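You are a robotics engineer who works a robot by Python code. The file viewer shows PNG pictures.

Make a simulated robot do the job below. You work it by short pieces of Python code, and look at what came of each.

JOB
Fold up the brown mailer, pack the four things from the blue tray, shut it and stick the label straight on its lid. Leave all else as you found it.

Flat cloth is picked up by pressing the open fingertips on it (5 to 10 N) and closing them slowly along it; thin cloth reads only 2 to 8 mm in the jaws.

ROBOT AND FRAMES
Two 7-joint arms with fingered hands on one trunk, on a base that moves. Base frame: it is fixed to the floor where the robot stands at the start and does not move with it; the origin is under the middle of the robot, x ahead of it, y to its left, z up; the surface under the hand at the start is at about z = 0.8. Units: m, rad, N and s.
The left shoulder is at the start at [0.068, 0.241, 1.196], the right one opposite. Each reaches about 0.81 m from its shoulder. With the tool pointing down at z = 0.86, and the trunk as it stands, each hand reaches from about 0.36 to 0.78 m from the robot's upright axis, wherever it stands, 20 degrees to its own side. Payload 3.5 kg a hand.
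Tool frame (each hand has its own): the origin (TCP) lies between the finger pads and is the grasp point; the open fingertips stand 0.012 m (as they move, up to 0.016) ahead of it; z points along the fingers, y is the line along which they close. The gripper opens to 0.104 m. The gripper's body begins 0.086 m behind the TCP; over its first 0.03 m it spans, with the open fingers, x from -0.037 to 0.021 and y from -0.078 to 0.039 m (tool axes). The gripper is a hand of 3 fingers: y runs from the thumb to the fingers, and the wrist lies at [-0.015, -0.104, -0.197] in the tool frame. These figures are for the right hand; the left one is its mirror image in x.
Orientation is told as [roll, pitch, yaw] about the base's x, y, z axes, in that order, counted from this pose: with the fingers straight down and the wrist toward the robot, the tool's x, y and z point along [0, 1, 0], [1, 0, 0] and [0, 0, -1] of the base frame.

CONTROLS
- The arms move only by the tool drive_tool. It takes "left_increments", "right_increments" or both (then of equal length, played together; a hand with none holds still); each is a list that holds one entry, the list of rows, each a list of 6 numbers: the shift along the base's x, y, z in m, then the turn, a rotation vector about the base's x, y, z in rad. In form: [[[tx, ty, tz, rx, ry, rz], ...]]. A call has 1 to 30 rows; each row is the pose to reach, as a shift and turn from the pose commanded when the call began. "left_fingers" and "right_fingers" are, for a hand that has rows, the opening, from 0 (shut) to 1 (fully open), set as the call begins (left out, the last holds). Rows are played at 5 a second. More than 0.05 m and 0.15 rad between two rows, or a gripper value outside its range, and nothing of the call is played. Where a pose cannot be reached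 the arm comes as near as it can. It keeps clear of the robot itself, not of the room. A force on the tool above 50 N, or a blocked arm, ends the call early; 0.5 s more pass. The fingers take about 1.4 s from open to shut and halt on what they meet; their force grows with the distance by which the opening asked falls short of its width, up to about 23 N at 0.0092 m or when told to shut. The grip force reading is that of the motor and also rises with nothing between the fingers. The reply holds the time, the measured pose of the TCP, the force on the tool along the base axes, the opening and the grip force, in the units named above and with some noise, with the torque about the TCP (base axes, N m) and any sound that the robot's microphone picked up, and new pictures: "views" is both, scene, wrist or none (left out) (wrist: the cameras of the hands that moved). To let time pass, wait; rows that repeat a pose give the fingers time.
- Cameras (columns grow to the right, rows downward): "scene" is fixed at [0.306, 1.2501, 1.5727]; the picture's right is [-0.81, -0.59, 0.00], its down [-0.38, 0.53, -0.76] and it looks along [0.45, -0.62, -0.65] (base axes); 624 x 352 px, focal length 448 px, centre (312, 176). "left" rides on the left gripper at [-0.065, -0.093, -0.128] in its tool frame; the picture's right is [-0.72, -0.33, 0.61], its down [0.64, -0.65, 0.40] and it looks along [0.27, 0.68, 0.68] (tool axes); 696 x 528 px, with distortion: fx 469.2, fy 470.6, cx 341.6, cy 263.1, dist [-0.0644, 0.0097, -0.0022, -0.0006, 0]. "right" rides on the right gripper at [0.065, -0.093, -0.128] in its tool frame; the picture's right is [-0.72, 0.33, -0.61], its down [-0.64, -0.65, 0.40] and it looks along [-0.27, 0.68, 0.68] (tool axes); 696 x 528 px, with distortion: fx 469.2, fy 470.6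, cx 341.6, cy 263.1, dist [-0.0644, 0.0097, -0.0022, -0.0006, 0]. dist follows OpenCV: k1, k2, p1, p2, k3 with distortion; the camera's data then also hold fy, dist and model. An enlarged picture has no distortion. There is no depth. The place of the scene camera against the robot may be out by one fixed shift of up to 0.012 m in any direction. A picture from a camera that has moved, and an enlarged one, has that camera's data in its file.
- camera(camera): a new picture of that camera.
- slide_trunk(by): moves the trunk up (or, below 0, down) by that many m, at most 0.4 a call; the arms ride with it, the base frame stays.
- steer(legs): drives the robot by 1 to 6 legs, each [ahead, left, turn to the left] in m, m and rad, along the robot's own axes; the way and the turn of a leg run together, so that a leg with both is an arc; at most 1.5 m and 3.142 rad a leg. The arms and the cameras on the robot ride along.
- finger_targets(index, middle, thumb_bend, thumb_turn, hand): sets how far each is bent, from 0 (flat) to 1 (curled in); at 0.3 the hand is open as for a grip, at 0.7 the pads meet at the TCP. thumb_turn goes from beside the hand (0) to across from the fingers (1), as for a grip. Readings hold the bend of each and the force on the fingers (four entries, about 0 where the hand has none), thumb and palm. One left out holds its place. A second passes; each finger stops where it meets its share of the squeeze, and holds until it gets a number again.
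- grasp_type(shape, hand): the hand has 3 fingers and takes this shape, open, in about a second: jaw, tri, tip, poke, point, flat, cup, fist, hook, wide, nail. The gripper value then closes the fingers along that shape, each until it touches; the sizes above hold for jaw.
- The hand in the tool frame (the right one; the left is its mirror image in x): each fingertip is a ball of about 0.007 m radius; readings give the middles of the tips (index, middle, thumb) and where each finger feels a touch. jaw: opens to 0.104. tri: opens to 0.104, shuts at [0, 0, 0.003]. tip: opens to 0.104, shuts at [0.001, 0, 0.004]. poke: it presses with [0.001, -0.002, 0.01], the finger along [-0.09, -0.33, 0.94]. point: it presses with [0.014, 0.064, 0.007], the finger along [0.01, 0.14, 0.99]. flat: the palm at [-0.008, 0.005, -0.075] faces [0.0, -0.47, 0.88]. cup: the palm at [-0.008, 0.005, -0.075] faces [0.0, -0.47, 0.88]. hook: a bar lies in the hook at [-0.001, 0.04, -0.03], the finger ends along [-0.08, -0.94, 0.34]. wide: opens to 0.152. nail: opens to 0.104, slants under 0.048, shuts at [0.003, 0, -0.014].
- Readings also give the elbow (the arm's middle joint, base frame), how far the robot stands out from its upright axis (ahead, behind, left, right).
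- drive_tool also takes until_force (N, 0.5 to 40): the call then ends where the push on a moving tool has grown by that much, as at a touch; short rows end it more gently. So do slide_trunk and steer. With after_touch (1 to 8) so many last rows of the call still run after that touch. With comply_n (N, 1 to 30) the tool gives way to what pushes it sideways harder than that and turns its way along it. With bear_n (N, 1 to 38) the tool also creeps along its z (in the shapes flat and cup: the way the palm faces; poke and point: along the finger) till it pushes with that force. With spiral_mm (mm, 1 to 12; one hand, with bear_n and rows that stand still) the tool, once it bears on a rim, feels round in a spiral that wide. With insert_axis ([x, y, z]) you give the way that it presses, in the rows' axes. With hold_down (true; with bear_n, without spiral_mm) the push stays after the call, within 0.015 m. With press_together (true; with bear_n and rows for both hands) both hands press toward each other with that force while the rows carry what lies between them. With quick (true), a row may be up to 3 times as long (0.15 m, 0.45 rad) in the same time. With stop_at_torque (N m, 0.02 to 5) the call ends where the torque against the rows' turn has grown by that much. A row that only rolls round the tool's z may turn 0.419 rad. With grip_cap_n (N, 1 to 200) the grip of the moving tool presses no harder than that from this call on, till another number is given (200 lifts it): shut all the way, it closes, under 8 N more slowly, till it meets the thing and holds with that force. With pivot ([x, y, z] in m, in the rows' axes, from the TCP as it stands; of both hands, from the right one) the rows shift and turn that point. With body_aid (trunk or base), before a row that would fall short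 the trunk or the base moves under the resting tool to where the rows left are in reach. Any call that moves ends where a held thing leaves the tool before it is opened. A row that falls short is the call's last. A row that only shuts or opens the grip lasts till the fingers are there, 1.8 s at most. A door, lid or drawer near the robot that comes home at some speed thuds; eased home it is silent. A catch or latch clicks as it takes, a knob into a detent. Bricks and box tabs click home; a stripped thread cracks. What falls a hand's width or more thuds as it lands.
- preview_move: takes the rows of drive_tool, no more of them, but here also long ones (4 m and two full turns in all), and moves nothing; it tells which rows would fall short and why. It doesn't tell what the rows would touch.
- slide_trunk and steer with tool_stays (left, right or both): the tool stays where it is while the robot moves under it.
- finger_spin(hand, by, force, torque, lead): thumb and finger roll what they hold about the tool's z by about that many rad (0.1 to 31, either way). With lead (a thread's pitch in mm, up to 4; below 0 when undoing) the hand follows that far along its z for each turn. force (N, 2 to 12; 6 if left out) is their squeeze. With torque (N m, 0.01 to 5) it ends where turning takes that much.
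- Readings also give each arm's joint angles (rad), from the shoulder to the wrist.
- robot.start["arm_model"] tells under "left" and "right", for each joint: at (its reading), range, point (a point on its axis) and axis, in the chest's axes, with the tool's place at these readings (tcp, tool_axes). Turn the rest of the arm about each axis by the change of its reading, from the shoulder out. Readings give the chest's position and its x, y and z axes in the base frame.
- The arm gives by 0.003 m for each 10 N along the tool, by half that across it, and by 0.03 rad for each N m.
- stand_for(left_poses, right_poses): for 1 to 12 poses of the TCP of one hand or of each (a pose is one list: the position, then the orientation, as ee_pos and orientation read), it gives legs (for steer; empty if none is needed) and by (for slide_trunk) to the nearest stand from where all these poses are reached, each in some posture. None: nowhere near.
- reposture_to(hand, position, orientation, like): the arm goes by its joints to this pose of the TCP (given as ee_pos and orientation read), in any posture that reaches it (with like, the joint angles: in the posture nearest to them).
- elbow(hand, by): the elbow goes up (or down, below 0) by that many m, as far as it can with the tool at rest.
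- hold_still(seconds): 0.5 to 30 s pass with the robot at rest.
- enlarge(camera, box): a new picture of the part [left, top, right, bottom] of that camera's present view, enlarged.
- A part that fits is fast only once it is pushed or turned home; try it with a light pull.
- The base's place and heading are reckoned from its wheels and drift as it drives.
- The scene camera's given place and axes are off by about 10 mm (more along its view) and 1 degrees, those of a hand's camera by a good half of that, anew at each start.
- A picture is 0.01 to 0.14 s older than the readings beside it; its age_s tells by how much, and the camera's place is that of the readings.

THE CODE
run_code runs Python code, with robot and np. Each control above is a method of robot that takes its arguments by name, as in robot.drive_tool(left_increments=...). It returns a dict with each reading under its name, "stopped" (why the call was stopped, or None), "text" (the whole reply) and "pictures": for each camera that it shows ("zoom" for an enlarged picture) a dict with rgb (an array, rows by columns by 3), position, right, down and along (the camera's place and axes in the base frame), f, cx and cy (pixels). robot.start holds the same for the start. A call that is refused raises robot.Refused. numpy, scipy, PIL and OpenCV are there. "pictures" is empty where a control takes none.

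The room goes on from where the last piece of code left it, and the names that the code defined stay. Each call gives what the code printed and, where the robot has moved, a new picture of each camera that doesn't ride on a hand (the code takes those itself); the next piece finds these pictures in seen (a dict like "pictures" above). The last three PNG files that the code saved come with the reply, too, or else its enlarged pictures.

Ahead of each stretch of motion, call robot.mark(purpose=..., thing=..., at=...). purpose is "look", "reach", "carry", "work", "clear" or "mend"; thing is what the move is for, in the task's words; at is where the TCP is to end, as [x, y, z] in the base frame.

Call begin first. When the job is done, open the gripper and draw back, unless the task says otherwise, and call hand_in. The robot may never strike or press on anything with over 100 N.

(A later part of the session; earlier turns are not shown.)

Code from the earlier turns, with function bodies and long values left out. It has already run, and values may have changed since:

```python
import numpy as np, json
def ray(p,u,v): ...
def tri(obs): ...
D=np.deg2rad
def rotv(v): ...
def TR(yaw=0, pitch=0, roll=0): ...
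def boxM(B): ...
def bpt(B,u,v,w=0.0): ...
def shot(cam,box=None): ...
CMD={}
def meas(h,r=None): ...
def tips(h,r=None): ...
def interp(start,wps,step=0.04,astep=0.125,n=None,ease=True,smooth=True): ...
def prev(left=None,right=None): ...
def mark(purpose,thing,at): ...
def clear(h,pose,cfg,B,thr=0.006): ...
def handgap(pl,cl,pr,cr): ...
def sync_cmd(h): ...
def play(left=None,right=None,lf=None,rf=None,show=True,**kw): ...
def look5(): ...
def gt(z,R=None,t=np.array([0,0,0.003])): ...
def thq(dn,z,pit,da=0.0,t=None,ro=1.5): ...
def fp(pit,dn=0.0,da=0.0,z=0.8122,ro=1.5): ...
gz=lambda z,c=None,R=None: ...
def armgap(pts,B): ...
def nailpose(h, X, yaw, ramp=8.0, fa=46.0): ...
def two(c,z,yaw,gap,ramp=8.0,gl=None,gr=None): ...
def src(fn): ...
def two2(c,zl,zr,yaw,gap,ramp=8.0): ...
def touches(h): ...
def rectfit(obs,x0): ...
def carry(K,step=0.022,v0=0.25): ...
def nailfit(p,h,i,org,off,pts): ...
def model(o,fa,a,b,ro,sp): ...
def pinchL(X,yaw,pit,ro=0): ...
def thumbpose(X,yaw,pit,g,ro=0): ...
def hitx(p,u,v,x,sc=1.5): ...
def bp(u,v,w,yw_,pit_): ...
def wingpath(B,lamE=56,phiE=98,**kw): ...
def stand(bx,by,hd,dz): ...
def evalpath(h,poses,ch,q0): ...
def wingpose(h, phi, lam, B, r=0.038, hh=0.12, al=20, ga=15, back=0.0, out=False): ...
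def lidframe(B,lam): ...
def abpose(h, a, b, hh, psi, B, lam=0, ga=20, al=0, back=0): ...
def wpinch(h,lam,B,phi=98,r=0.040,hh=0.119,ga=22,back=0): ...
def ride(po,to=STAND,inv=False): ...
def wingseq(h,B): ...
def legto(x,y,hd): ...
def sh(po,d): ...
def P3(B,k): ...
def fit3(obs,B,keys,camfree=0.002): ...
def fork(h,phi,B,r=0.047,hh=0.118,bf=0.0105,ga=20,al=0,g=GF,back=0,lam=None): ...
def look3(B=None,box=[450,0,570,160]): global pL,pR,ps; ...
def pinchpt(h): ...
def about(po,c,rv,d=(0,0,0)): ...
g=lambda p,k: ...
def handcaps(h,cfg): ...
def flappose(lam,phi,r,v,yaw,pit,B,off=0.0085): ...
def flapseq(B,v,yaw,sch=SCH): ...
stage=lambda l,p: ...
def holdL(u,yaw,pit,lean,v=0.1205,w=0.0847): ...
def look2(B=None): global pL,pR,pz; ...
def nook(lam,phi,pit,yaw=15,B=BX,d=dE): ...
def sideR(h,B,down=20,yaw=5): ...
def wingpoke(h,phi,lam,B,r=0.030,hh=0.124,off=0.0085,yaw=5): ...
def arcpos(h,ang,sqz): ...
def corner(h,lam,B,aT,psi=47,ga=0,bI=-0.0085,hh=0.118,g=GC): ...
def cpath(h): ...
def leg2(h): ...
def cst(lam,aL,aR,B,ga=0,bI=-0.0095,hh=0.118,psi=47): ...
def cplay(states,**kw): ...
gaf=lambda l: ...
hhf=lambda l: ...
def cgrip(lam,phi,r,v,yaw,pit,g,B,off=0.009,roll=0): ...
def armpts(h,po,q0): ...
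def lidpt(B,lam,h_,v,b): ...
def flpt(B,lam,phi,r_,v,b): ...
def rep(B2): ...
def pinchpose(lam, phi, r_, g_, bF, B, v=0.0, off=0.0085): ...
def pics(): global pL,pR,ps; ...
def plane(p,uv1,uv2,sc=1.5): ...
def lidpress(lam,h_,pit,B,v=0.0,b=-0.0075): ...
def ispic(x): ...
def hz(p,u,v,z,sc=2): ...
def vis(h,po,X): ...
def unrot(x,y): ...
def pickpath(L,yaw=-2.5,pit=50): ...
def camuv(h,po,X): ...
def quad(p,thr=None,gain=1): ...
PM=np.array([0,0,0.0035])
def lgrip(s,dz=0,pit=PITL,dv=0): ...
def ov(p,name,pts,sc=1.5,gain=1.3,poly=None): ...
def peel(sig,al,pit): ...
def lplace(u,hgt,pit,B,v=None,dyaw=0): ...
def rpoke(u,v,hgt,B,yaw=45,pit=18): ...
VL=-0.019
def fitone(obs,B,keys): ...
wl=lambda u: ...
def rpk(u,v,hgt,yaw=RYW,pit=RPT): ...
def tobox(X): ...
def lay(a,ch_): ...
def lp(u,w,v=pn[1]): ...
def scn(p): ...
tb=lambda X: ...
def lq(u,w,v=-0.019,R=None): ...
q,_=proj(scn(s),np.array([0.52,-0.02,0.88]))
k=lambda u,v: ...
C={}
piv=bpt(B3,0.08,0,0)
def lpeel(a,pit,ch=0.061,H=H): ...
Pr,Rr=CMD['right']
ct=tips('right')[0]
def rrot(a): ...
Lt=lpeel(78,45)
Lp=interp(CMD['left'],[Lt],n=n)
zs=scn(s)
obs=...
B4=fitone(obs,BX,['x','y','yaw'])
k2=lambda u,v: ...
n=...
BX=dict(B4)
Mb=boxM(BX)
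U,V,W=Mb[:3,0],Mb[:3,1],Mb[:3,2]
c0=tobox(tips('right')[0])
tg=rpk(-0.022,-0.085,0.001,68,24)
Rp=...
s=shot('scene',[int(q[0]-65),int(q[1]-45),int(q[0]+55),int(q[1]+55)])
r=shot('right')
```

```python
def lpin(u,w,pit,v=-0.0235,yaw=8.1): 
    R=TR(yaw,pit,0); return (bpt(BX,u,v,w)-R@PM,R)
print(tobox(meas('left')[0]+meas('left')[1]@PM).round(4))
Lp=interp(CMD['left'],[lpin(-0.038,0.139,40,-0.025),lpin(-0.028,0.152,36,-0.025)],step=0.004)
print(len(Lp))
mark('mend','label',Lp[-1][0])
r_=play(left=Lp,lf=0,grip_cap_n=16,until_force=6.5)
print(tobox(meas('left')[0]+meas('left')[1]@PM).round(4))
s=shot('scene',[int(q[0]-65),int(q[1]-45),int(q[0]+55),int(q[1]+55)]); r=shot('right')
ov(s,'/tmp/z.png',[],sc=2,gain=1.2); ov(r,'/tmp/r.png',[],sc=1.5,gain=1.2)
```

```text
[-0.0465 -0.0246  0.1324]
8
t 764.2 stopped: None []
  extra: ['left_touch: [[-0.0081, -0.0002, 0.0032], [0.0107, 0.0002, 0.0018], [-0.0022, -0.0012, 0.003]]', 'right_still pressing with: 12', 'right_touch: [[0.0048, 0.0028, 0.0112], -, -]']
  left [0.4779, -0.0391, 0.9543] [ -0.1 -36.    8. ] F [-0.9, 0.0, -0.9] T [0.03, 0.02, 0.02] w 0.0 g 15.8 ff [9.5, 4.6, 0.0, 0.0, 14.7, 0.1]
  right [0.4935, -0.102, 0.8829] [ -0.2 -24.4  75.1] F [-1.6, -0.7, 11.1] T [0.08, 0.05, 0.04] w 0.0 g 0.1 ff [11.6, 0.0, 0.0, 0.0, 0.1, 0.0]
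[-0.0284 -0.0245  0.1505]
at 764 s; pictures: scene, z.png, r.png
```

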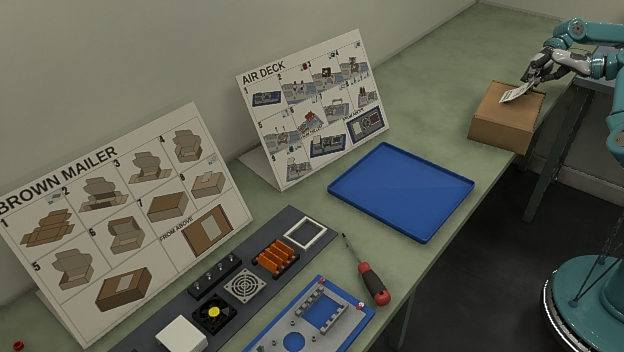

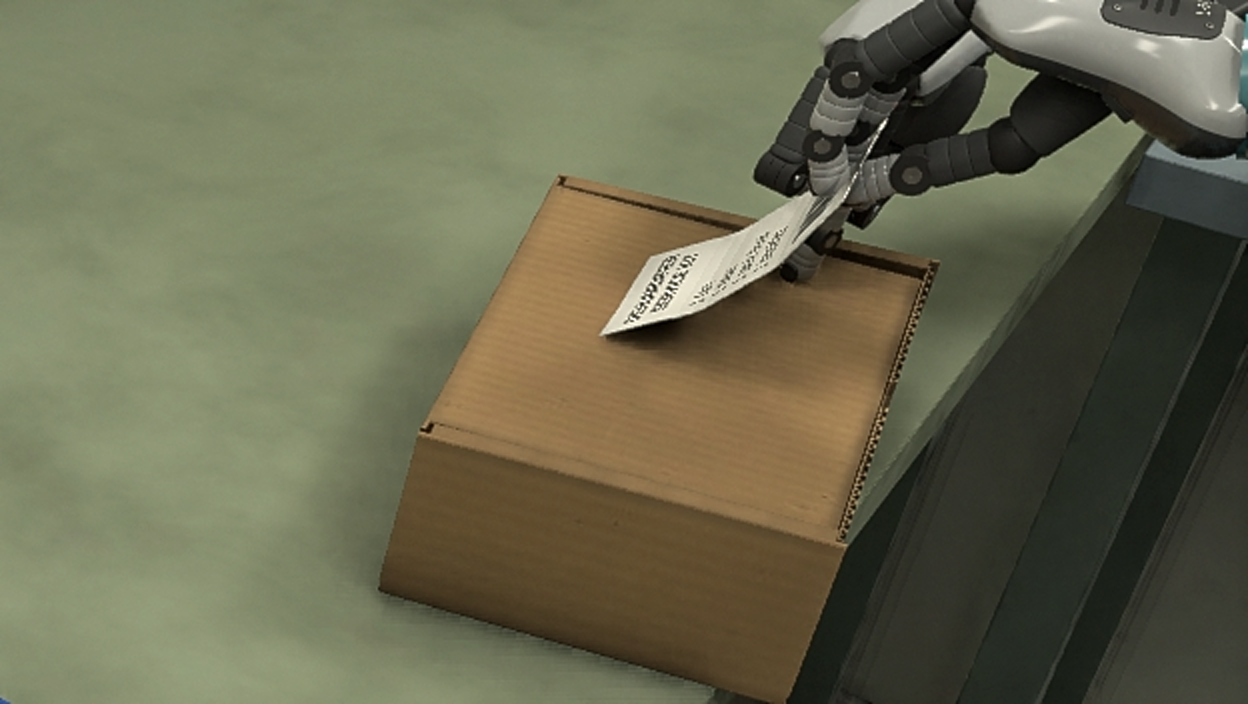

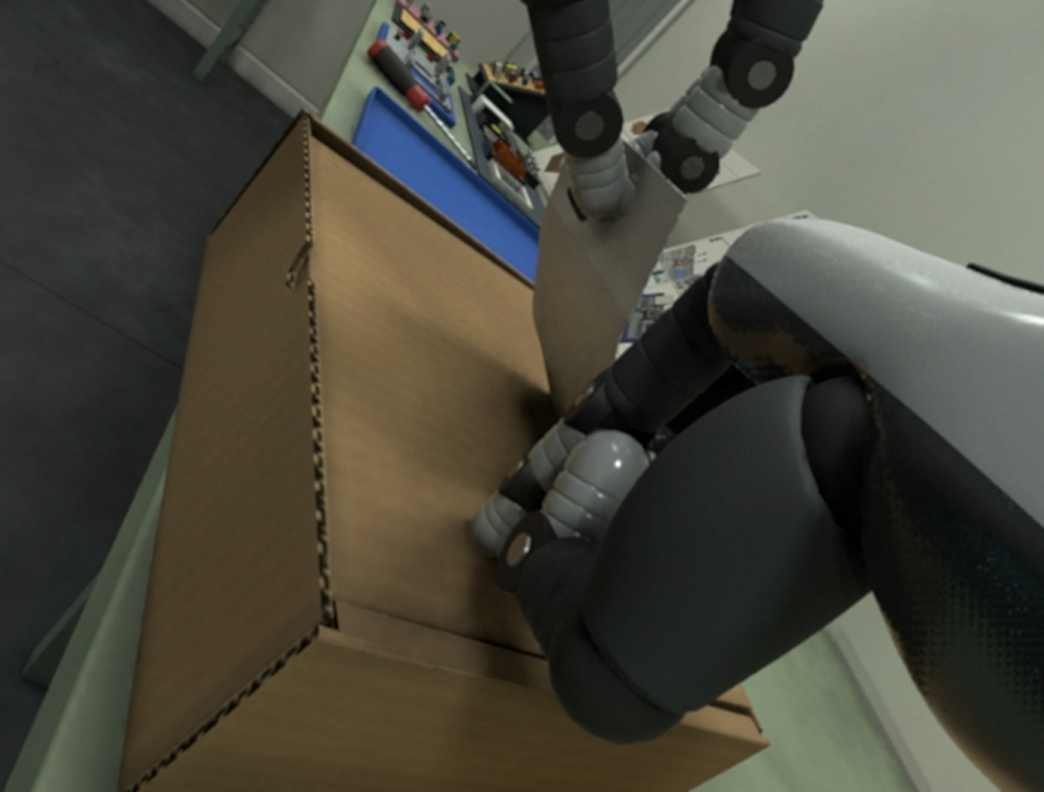

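```python
l=shot('left'); ov(l,'/tmp/l.png',[],sc=1.7,gain=1.3)
zq=shot('scene',[int(q[0]-20),int(q[1]-35),int(q[0]+45),int(q[1]+15)]); ov(zq,'/tmp/z.png',[],sc=2,gain=1.2)
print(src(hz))
```

```text
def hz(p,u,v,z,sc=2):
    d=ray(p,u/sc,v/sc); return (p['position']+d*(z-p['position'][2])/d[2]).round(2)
at 764 s; pictures: l.png, z.png
```

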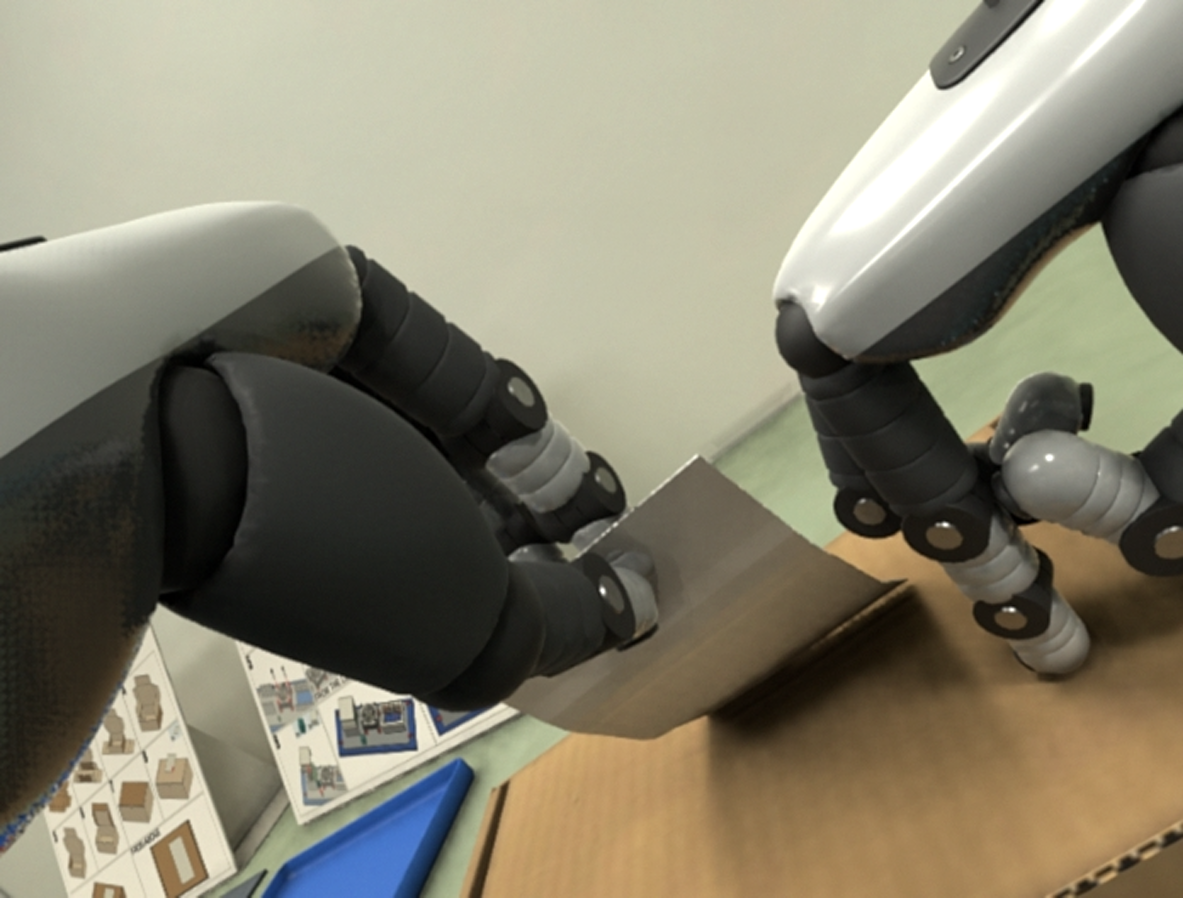

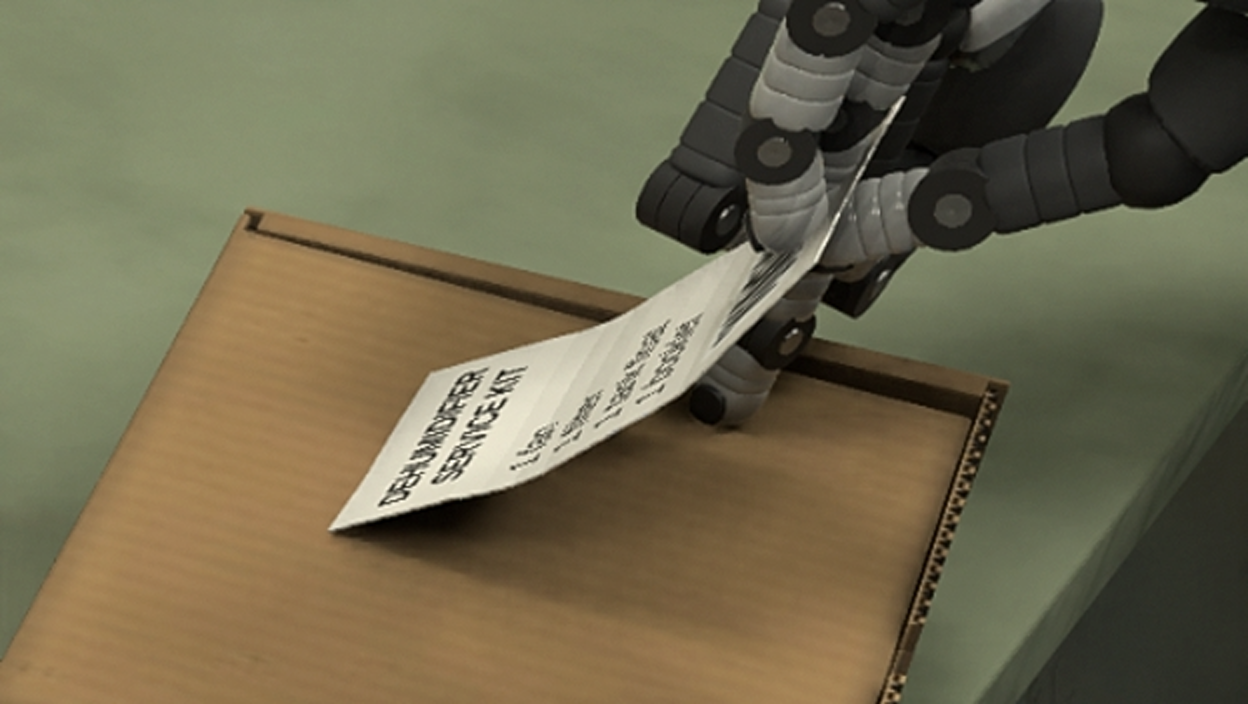

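```python
zs=scn(zq); kk=lambda s_:(lambda u,v:((u+.5)/s_-.5,(v+.5)/s_-.5)); k17=kk(1.7)
def onlid(p,u,v,dw=0.0005):
    d=ray(p,u,v); o=p['position']; X=o
    w=0.075
    for _ in range(4):
        X=o+d*((BX['z']+w)-o[2])/d[2]; w=wl(tobox(X)[0])+dw
    return tobox(X)
for n,a,b in [('fR',(429,373),(907,580)),('fL',(330,530),(703,715))]:
    X,e=tri([(zs,*k2(*a)),(l,*k17(*b))]); print(n,tobox(X).round(4),np.round(e,4),onlid(zs,*k2(*a)).round(4),onlid(l,*k17(*b)).round(4))
X,e=tri([(zs,*k2(903,97)),(l,*k17(697,456)),(r,*k(686,196))]); print('nR',tobox(X).round(4),np.round(e,4)); NR=X
print('lid BR',onlid(zs,*k2(245,229),0).round(4),'FR',onlid(zs,*k2(972,420),0).round(4),'back edge',onlid(zs,*k2(2,660),0).round(4),'front',onlid(zs,*k2(878,702),0).round(4))
Pl,Rl=meas('left'); print(Rl.T@(NR-Pl))
```

```text
fR [ 0.0301 -0.0644  0.0792] [0.0009 0.0009] [ 0.03  -0.069  0.076] [ 0.0368 -0.0641  0.0762]
fL [0.035  0.0106 0.0783] [0.0013 0.0013] [0.0344 0.0089 0.0761] [0.0408 0.0124 0.0763]
nR [-0.0416 -0.0582  0.1642] [0.0004 0.0009 0.0013]
lid BR [ 0.0793 -0.1133  0.077 ] FR [-0.0759 -0.1127  0.0723] back edge [0.0813 0.0952 0.077 ] front [-0.0763  0.0161  0.0723]
[-0.0336 -0.003  -0.0156]
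at 764 s; pictures: none, as the robot has not moved
```

```python
def lpin2(u,w,pit,v,psi):
    R=TR(BX['yaw']+0.8,pit,0)@rotv(np.array([0,D(psi),0])); return (bpt(BX,u,v,w)-R@PM,R)
Lp=interp(CMD['left'],[lpin2(-0.027,0.162,50,-0.023,2),lpin2(-0.015,0.166,61,-0.019,4.0)],n=8)
Rw=rpk(0.052,-0.088,0.028,62,18)
Rp=interp(CMD['right'],[rpk(-0.02,-0.089,0.014,68,24),Rw],n=8)
print(min(handgap(a,0.0,b,'poke') for a,b in zip(Lp,Rp))); prev(left=Lp,right=Rp)
mark('mend','label',Lp[-1][0])
r_=play(left=Lp,right=Rp)
l=shot('left'); ov(l,'/tmp/l.png',[],sc=1.7,gain=1.3); r=shot('right'); ov(r,'/tmp/r.png',[],sc=1.5,gain=1.2)
zq=shot('scene',[int(q[0]-30),int(q[1]-35),int(q[0]+45),int(q[1]+20)]); ov(zq,'/tmp/z.png',[],sc=2,gain=1.2)
```

```text
(np.float64(0.041), 'index2', 'index0')
every row is in reach
left fingertips at the last pose, as now bent (base frame): [[0.497, -0.039, 0.969], [0.492, -0.02, 0.971], [0.489, -0.034, 0.961]]
right fingertips at the last pose, as now bent (base frame): [[0.567, -0.092, 0.913], [0.57, -0.115, 0.959], [0.557, -0.107, 0.954]]
t 766.3 stopped: None []
  extra: ['left_touch: [[-0.0069, -0.0006, 0.0034], [0.0111, 0.0, 0.0026], [-0.0009, -0.0007, 0.0029]]']
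  left [0.4898, -0.0324, 0.9677] [  4.3 -61.2   7.5] F [0.1, -0.6, 0.8] T [0.04, -0.03, -0.02] w 0.0 g 16.2 ff [8.8, 4.5, 0.0, 0.0, 13.4, 0.1]
  right [0.5682, -0.095, 0.9168] [  0.2 -17.8  69.1] F [0.4, 0.1, 0.4] T [-0.02, 0.01, 0.01] w 0.0 g 0.1 ff [0.0, 0.1, 0.1, 0.1, 0.0, 0.2]
at 766 s; pictures: scene, l.png, r.png, z.png
```

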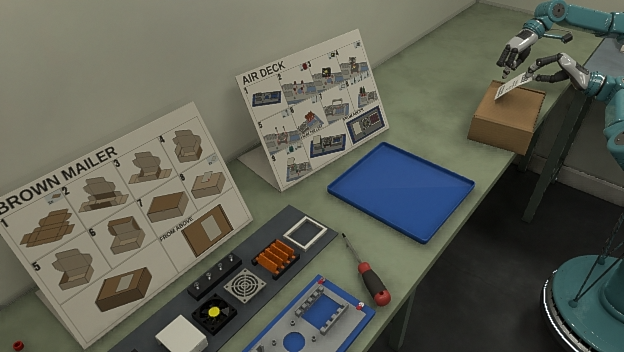

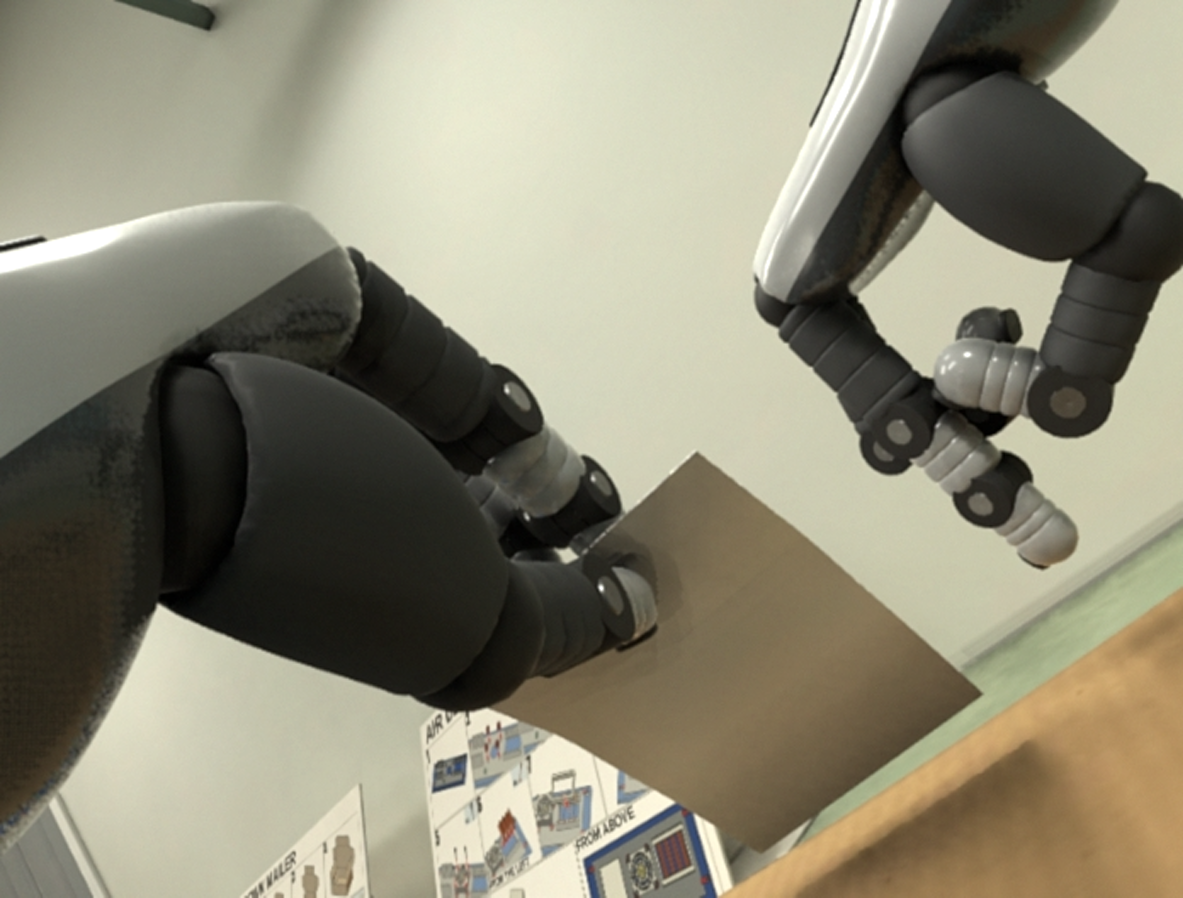

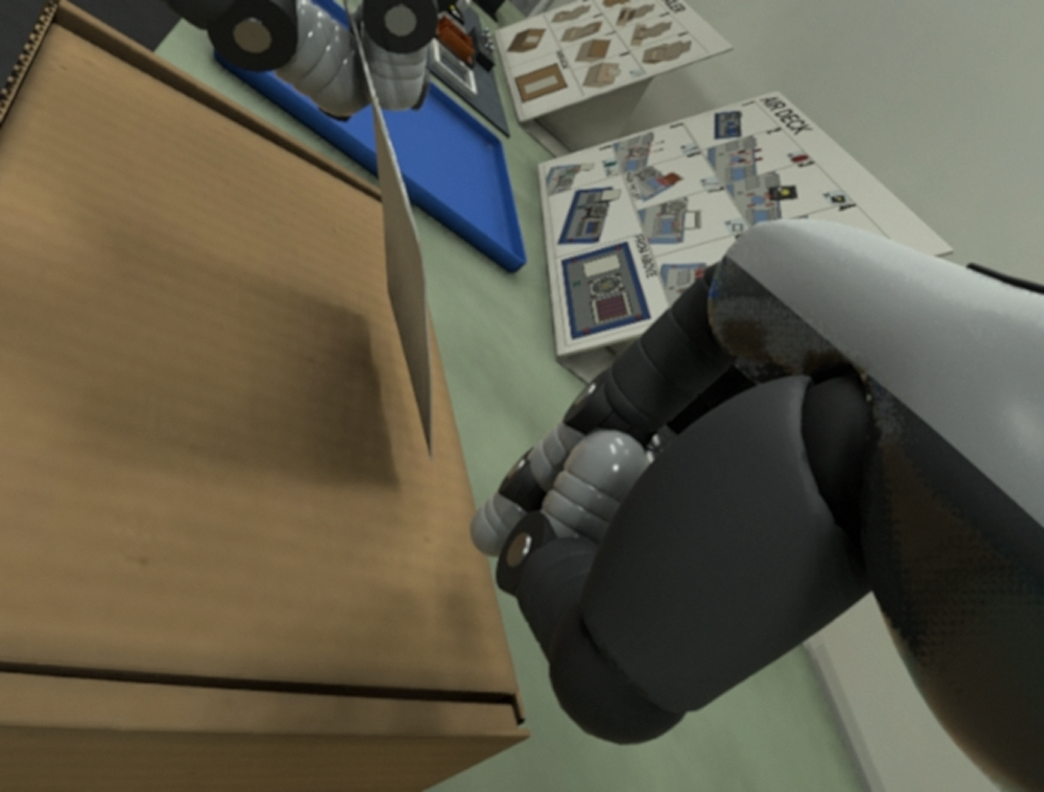

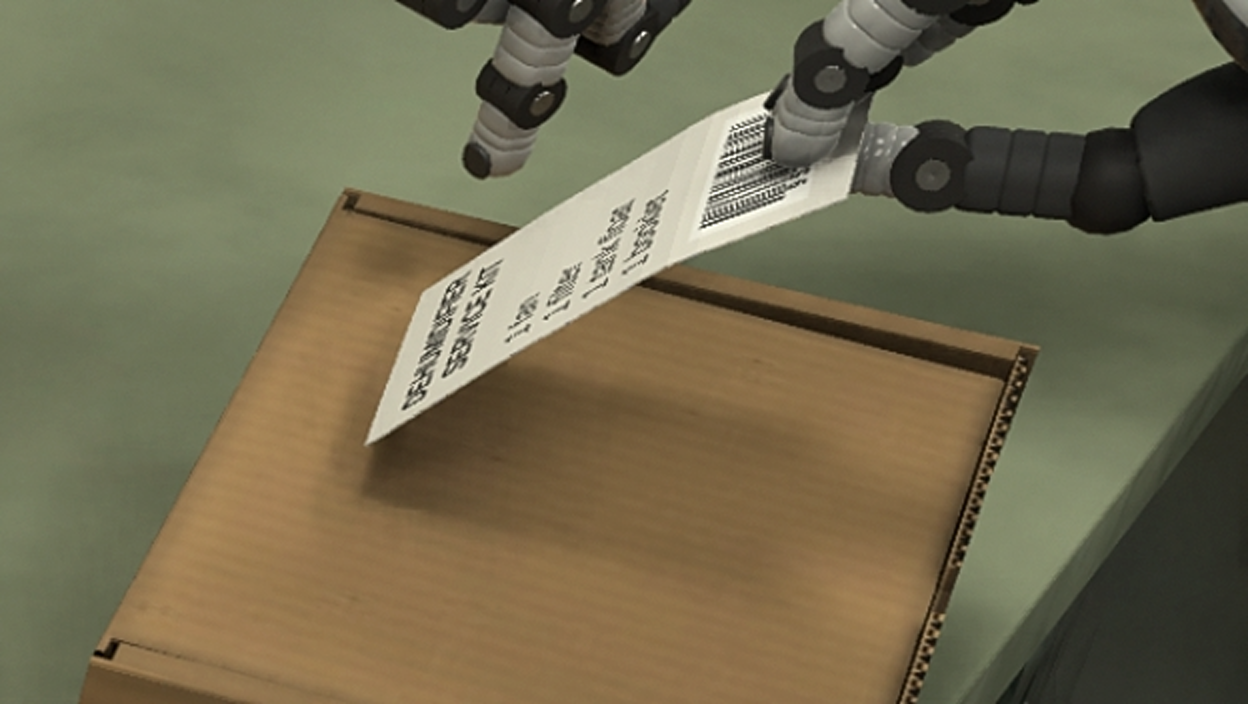

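```python
zs=scn(zq)
LC={}
for n,o in [('fR',[(zs,*k2(421,293)),(l,*k17(983,694)),(r,*k(431,457))]),('fL',[(zs,*k2(366,445)),(l,*k17(762,852)),(r,*k(388,292))]),('nR',[(zs,*k2(872,90)),(l,*k17(697,452))])]:
    X,e=tri(o); LC[n]=X; print(n,tobox(X).round(4),np.round(e,4))
    if len(o)==3:
        for i,j in ((0,1),(0,2),(1,2)): X,e=tri([o[i],o[j]]); print('   ',i,j,tobox(X).round(4),np.round(e,4))
obs=[(zs,2,[(('box',0.08,0.1232,0.0777),(92,659)),(('box',0.08,-0.1232,0.0777),(344,188)),(('box',-0.08,-0.1232,0.0777),(1041,348))]),
     (r,1.5,[(('box',0.08,-0.1232,0.0777),(530,737)),(('box',-0.08,0.1232,0.0777),(58,-3))])]
B4=fitone(obs,BX,['x','y','yaw']); B4s=fitone(obs[:1],BX,['x','y','yaw'])
```

```text
fR [ 0.0508 -0.0507  0.0916] [0.0003 0.0006 0.0007]
    0 1 [ 0.0511 -0.0504  0.0919] [0.0002 0.0002]
    0 2 [ 0.0508 -0.0509  0.0912] [0.0004 0.0004]
    1 2 [ 0.0498 -0.0511  0.092 ] [0.0005 0.0005]
fL [0.0471 0.0231 0.0902] [0.0006 0.001  0.0004]
    0 1 [0.0474 0.0232 0.0904] [0.0008 0.0008]
    0 2 [0.047  0.0234 0.0897] [0. 0.]
    1 2 [0.0458 0.0217 0.0912] [0.0004 0.0004]
nR [-0.0285 -0.0525  0.1674] [0.0036 0.0036]
{'x': 0.5067, 'y': -0.0125, 'yaw': 6.627} res [2.1 2.2 1.4 1.8 1.2]
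{'x': 0.5056, 'y': -0.0101, 'yaw': 7.0354} res [0.2 1.3 1.4]
at 766 s; pictures: none, as the robot has not moved
```

```python
BX['yaw']=7.05; BX['x']=0.5054; BX['y']=-0.0107
Mb=boxM(BX); Mi=np.linalg.inv(Mb); U,V,W=Mb[:3,0],Mb[:3,1],Mb[:3,2]
a=LC['fL']-LC['fR']; a/=np.linalg.norm(a); Qc=rotv(np.cross(a,V)); print(np.rad2deg(Mb[:3,:3].T@np.cross(a,V)))
Pl,Rl=meas('left'); pin=Pl+Rl@PM; fe=(LC['fL']+LC['fR'])/2
rel=Mb[:3,:3].T@(Qc@(fe-pin)); print('far edge from pinch',rel.round(4),np.linalg.norm(rel),np.rad2deg(np.arctan2(-rel[2],rel[0])))
RL=Qc@CMD['left'][1]; offL=CMD['left'][0]+CMD['left'][1]@PM-pin; print(offL.round(4))
UF=0.0575
def lay(ang,ch,dz=0.0):
    return (bpt(BX,UF-ch*np.cos(D(ang)),VL-rel[1],wl(UF)+0.0005+dz+ch*np.sin(D(ang)))-RL@PM+offL,RL)
a0=np.rad2deg(np.arctan2(-rel[2],rel[0])); c0=np.linalg.norm(rel[[0,2]])
Lp=interp(CMD['left'],[lay(a0,c0,0.007),lay(a0,c0,0.0),lay(a0-6,c0+0.0003)],step=0.004)
print(len(Lp)); prev(left=Lp)
mark('carry','label',Lp[-1][0])
r_=play(left=Lp)
l=shot('left'); ov(l,'/tmp/l.png',[],sc=1.7,gain=1.3); r=shot('right'); ov(r,'/tmp/r.png',[],sc=1.5,gain=1.2)
zq=shot('scene',[int(q[0]-30),int(q[1]-35),int(q[0]+45),int(q[1]+20)]); ov(zq,'/tmp/z.png',[],sc=2,gain=1.2)
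```

```text
[ 1.0438  0.     -2.9586]
far edge from pinch [ 0.0639  0.0034 -0.074 ] 0.09787005252869445 49.180772535138544
[-0.0002  0.      0.001 ]
9
every row is in reach
left fingertips at the last pose, as now bent (base frame): [[0.497, -0.041, 0.948], [0.494, -0.023, 0.949], [0.49, -0.036, 0.94]]
t 768.4 stopped: None []
  extra: ['left_touch: [[-0.0063, -0.0007, 0.0024], [0.0111, -0.0011, 0.0013], [-0.0002, -0.0009, 0.0029]]']
  left [0.492, -0.0337, 0.9468] [  6.2 -61.    3.2] F [0.1, 0.7, 0.5] T [-0.05, 0.04, 0.01] w 0.0 g 16.1 ff [9.5, 4.2, 0.1, 0.0, 13.6, 0.0]
  right [0.5681, -0.0951, 0.9166] [  0.1 -17.8  69.1] F [-0.3, -0.2, 0.6] T [0.02, 0.0, -0.01] w 0.0 g 0.1 ff [0.0, 0.1, 0.1, 0.0, 0.0, 0.1]
at 768 s; pictures: scene, l.png, r.png, z.png
```

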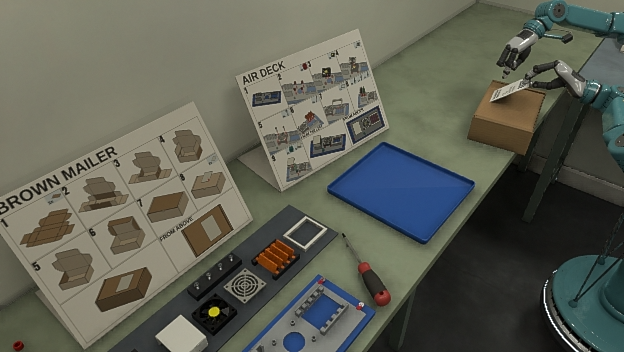

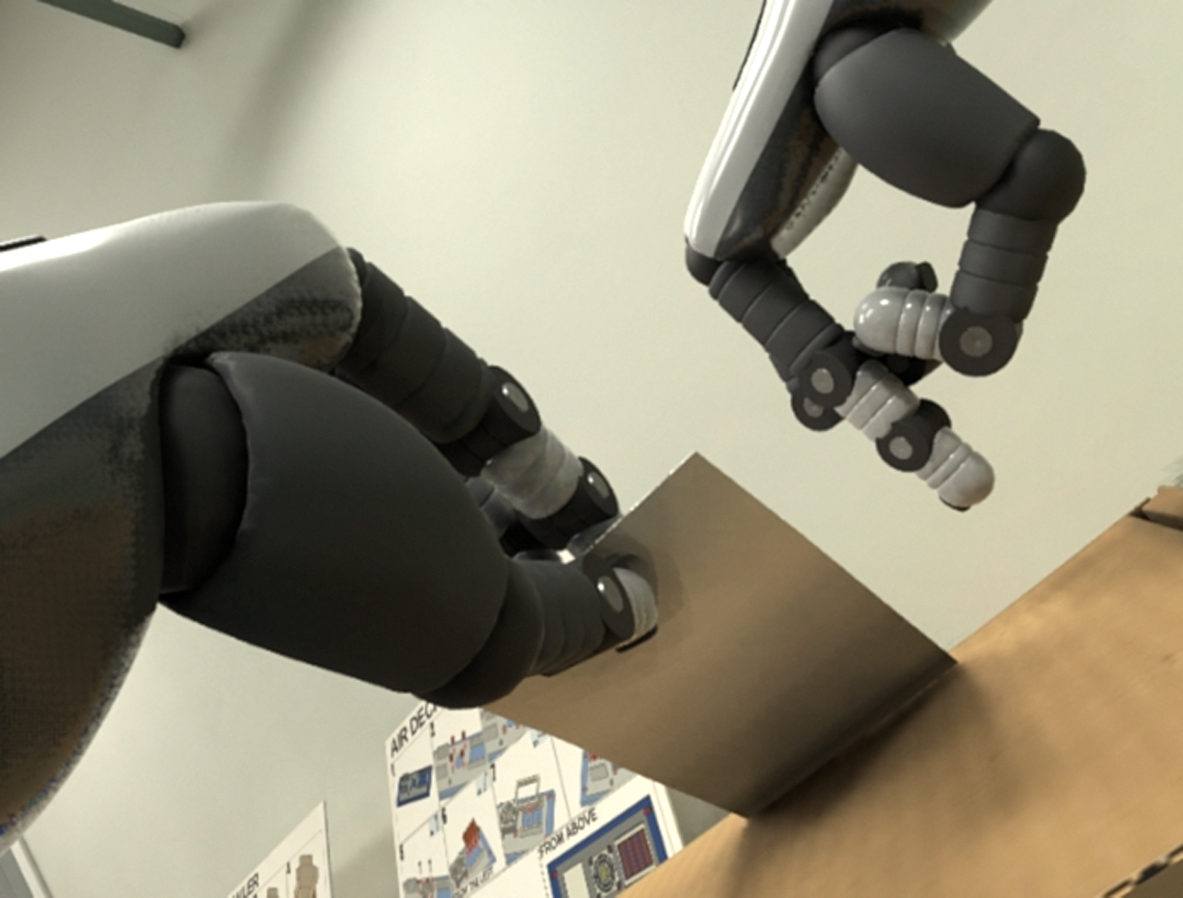

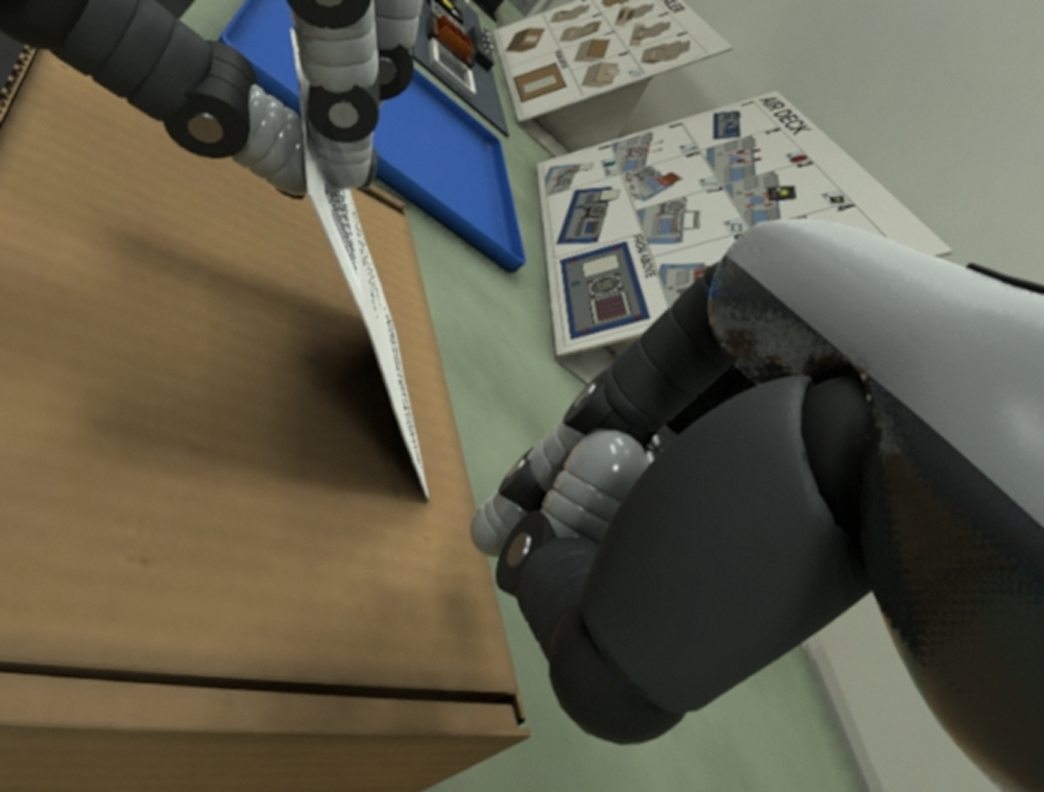

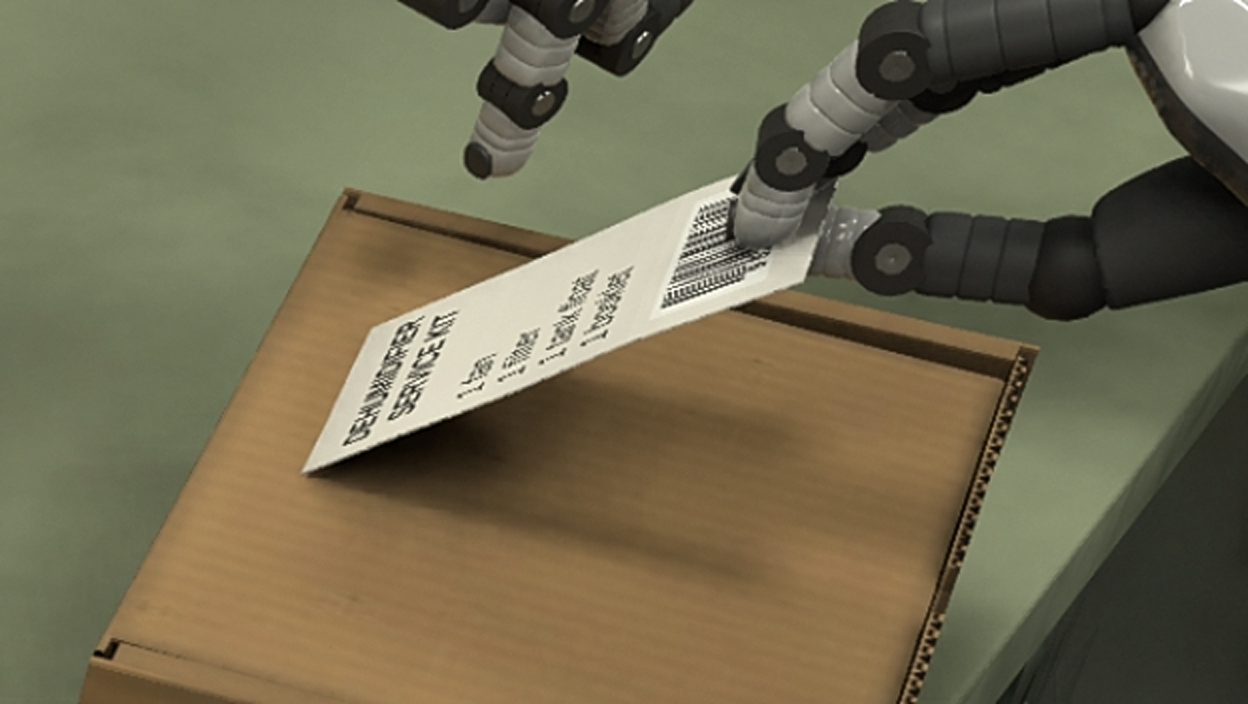

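```python
zs=scn(zq)
for n,o in [('fR',[(zs,*k2(371,329)),(l,*k17(959,661)),(r,*k(429,500))]),('fL',[(zs,*k2(302,473)),(l,*k17(748,818))])]:
    X,e=tri(o); LC[n]=X; print(n,tobox(X).round(4),np.round(e,4),onlid(*o[0],0.001).round(4))
print('hinge edge',onlid(zs,*k2(333,210),0).round(4),onlid(zs,*k2(106,635),0).round(4))
Pl,Rl=meas('left'); print('pinch',tobox(Pl+Rl@PM).round(4))
# near corners from scene: on label plane
def onplane(p,u,v,X0,n):
    d=ray(p,u,v); return p['position']+d*((X0-p['position'])@n)/(d@n)
fe=(LC['fL']+LC['fR'])/2; ax=Pl+Rl@PM-fe; nn=np.cross(ax,LC['fL']-LC['fR']); nn/=np.linalg.norm(nn)
print('nL',tobox(onplane(zs,*k2(806,280),fe,nn)).round(4),'nR',tobox(onplane(zs,*k2(837,181),fe,nn)).round(4), tobox(onplane(l,*k17(696,452),fe,nn)).round(4),tobox(tri([(l,*k17(696,452)),(r,*k(292,28))])[0]).round(4))
```

```text
fR [ 0.0595 -0.0559  0.0771] [0.0003 0.0004 0.0004] [ 0.0597 -0.0551  0.0774]
fL [0.0589 0.0185 0.0768] [0.0005 0.0005] [0.0586 0.0204 0.0774]
hinge edge [ 0.0812 -0.1111  0.077 ] [0.0803 0.1113 0.077 ]
pinch [-0.0131 -0.021   0.1441]
nL [-0.0305  0.0369  0.1597] nR [-0.0287 -0.0149  0.1586] [-0.0194 -0.0555  0.1504] [-0.0416 -0.0541  0.1594]
at 768 s; pictures: none, as the robot has not moved
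```

```python
UF=0.059
Pl,Rl=meas('left'); pin=tobox(Pl+Rl@PM); print(np.hypot(UF-pin[0],pin[2]-wl(UF)-0.0005),np.rad2deg(np.arctan2(pin[2]-wl(UF)-0.0005,UF-pin[0])))
vp=pin[1]
def lay(ang,ch,dz=0.0):
    return (bpt(BX,UF-ch*np.cos(D(ang)),vp,wl(UF)+0.0005+dz+ch*np.sin(D(ang)))-RL@PM+offL,RL)
Lp=interp(CMD['left'],[lay(33,0.0988),lay(24,0.0983),lay(14.5,0.097)],n=9)
tg=rpk(0.040,-0.019,0.0015)
Rp=[CMD['right']]*3+interp(CMD['right'],[rpk(0.045,-0.045,0.022),rpk(0.040,-0.021,0.011),tg],n=8)
Lq=Lp+[Lp[-1]]*2
print(min(handgap(a,0.0,b,'poke') for a,b in zip(Lq,Rp)),clear('left',Lp[-1],0.0,BX,0.012)); prev(left=Lq,right=Rp)
mark('carry','label',Lp[-1][0])
r_=play(left=Lq,right=Rp)
mark('work','label',tg[0])
r_=play(right=[tg]*5,bear_n=12,hold_down=True,insert_axis=[0,0,-1]); sync_cmd('right')
print(tobox(tips('right')[0]))
l=shot('left'); ov(l,'/tmp/l.png',[],sc=1.7,gain=1.3); r=shot('right'); ov(r,'/tmp/r.png',[],sc=1.5,gain=1.2)
zq=shot('scene',[int(q[0]-30),int(q[1]-35),int(q[0]+45),int(q[1]+20)]); ov(zq,'/tmp/z.png',[],sc=2,gain=1.2)
```

```text
0.09855979077818304 43.01959602426525
(np.float64(0.039), 'index2', 'thumb1') ['F/thumb1+ 12']
every row is in reach
left fingertips at the last pose, as now bent (base frame): [[0.476, -0.041, 0.905], [0.473, -0.024, 0.906], [0.47, -0.037, 0.897]]
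right fingertips at the last pose, as now bent (base frame): [[0.546, -0.026, 0.886], [0.55, -0.048, 0.932], [0.537, -0.04, 0.927]]
t 771.8 stopped: None []
  extra: ['left_touch: [[-0.0055, -0.0005, 0.0025], [0.0111, -0.0009, 0.0033], [-0.0014, -0.0011, 0.0026]]']
  left [0.4708, -0.0378, 0.9037] [  6.2 -60.9   3.2] F [-0.3, 0.2, -0.5] T [0.0, 0.0, -0.02] w 0.0 g 15.9 ff [9.7, 4.1, 0.0, 0.0, 14.0, 0.0]
  right [0.5478, -0.0289, 0.8888] [  0.1 -17.8  69.1] F [0.0, 0.2, -0.6] T [0.01, 0.01, -0.01] w 0.0 g 0.0 ff [0.0, 0.0, 0.0, 0.0, 0.0, 0.1]
t 772.9 stopped: None [('left_mean force', [1.32, 0.19, -0.33]), ('right_mean force', [-0.11, -0.14, 9.11])]
  extra: ['left_touch: [[-0.007, -0.0005, 0.0036], [0.0108, -0.0008, 0.0031], [-0.001, -0.0019, 0.0032]]', 'right_still pressing with: 12', 'right_touch: [[0.0049, 0.0017, 0.0112], -, -]']
  left [0.4703, -0.0381, 0.9038] [  6.2 -61.1   3.2] F [0.5, 0.6, -0.4] T [0.02, 0.01, -0.02] w 0.0 g 15.9 ff [9.7, 4.6, 0.0, 0.1, 13.8, 0.1]
  right [0.5471, -0.0283, 0.8863] [  0.3 -18.3  69. ] F [1.1, -1.5, 12.7] T [0.1, 0.05, 0.03] w 0.0 g 0.0 ff [12.6, 0.1, 0.1, 0.0, 0.0, 0.1]
[ 0.0383 -0.0199  0.0827]
at 773 s; pictures: scene, l.png, r.png, z.png
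```

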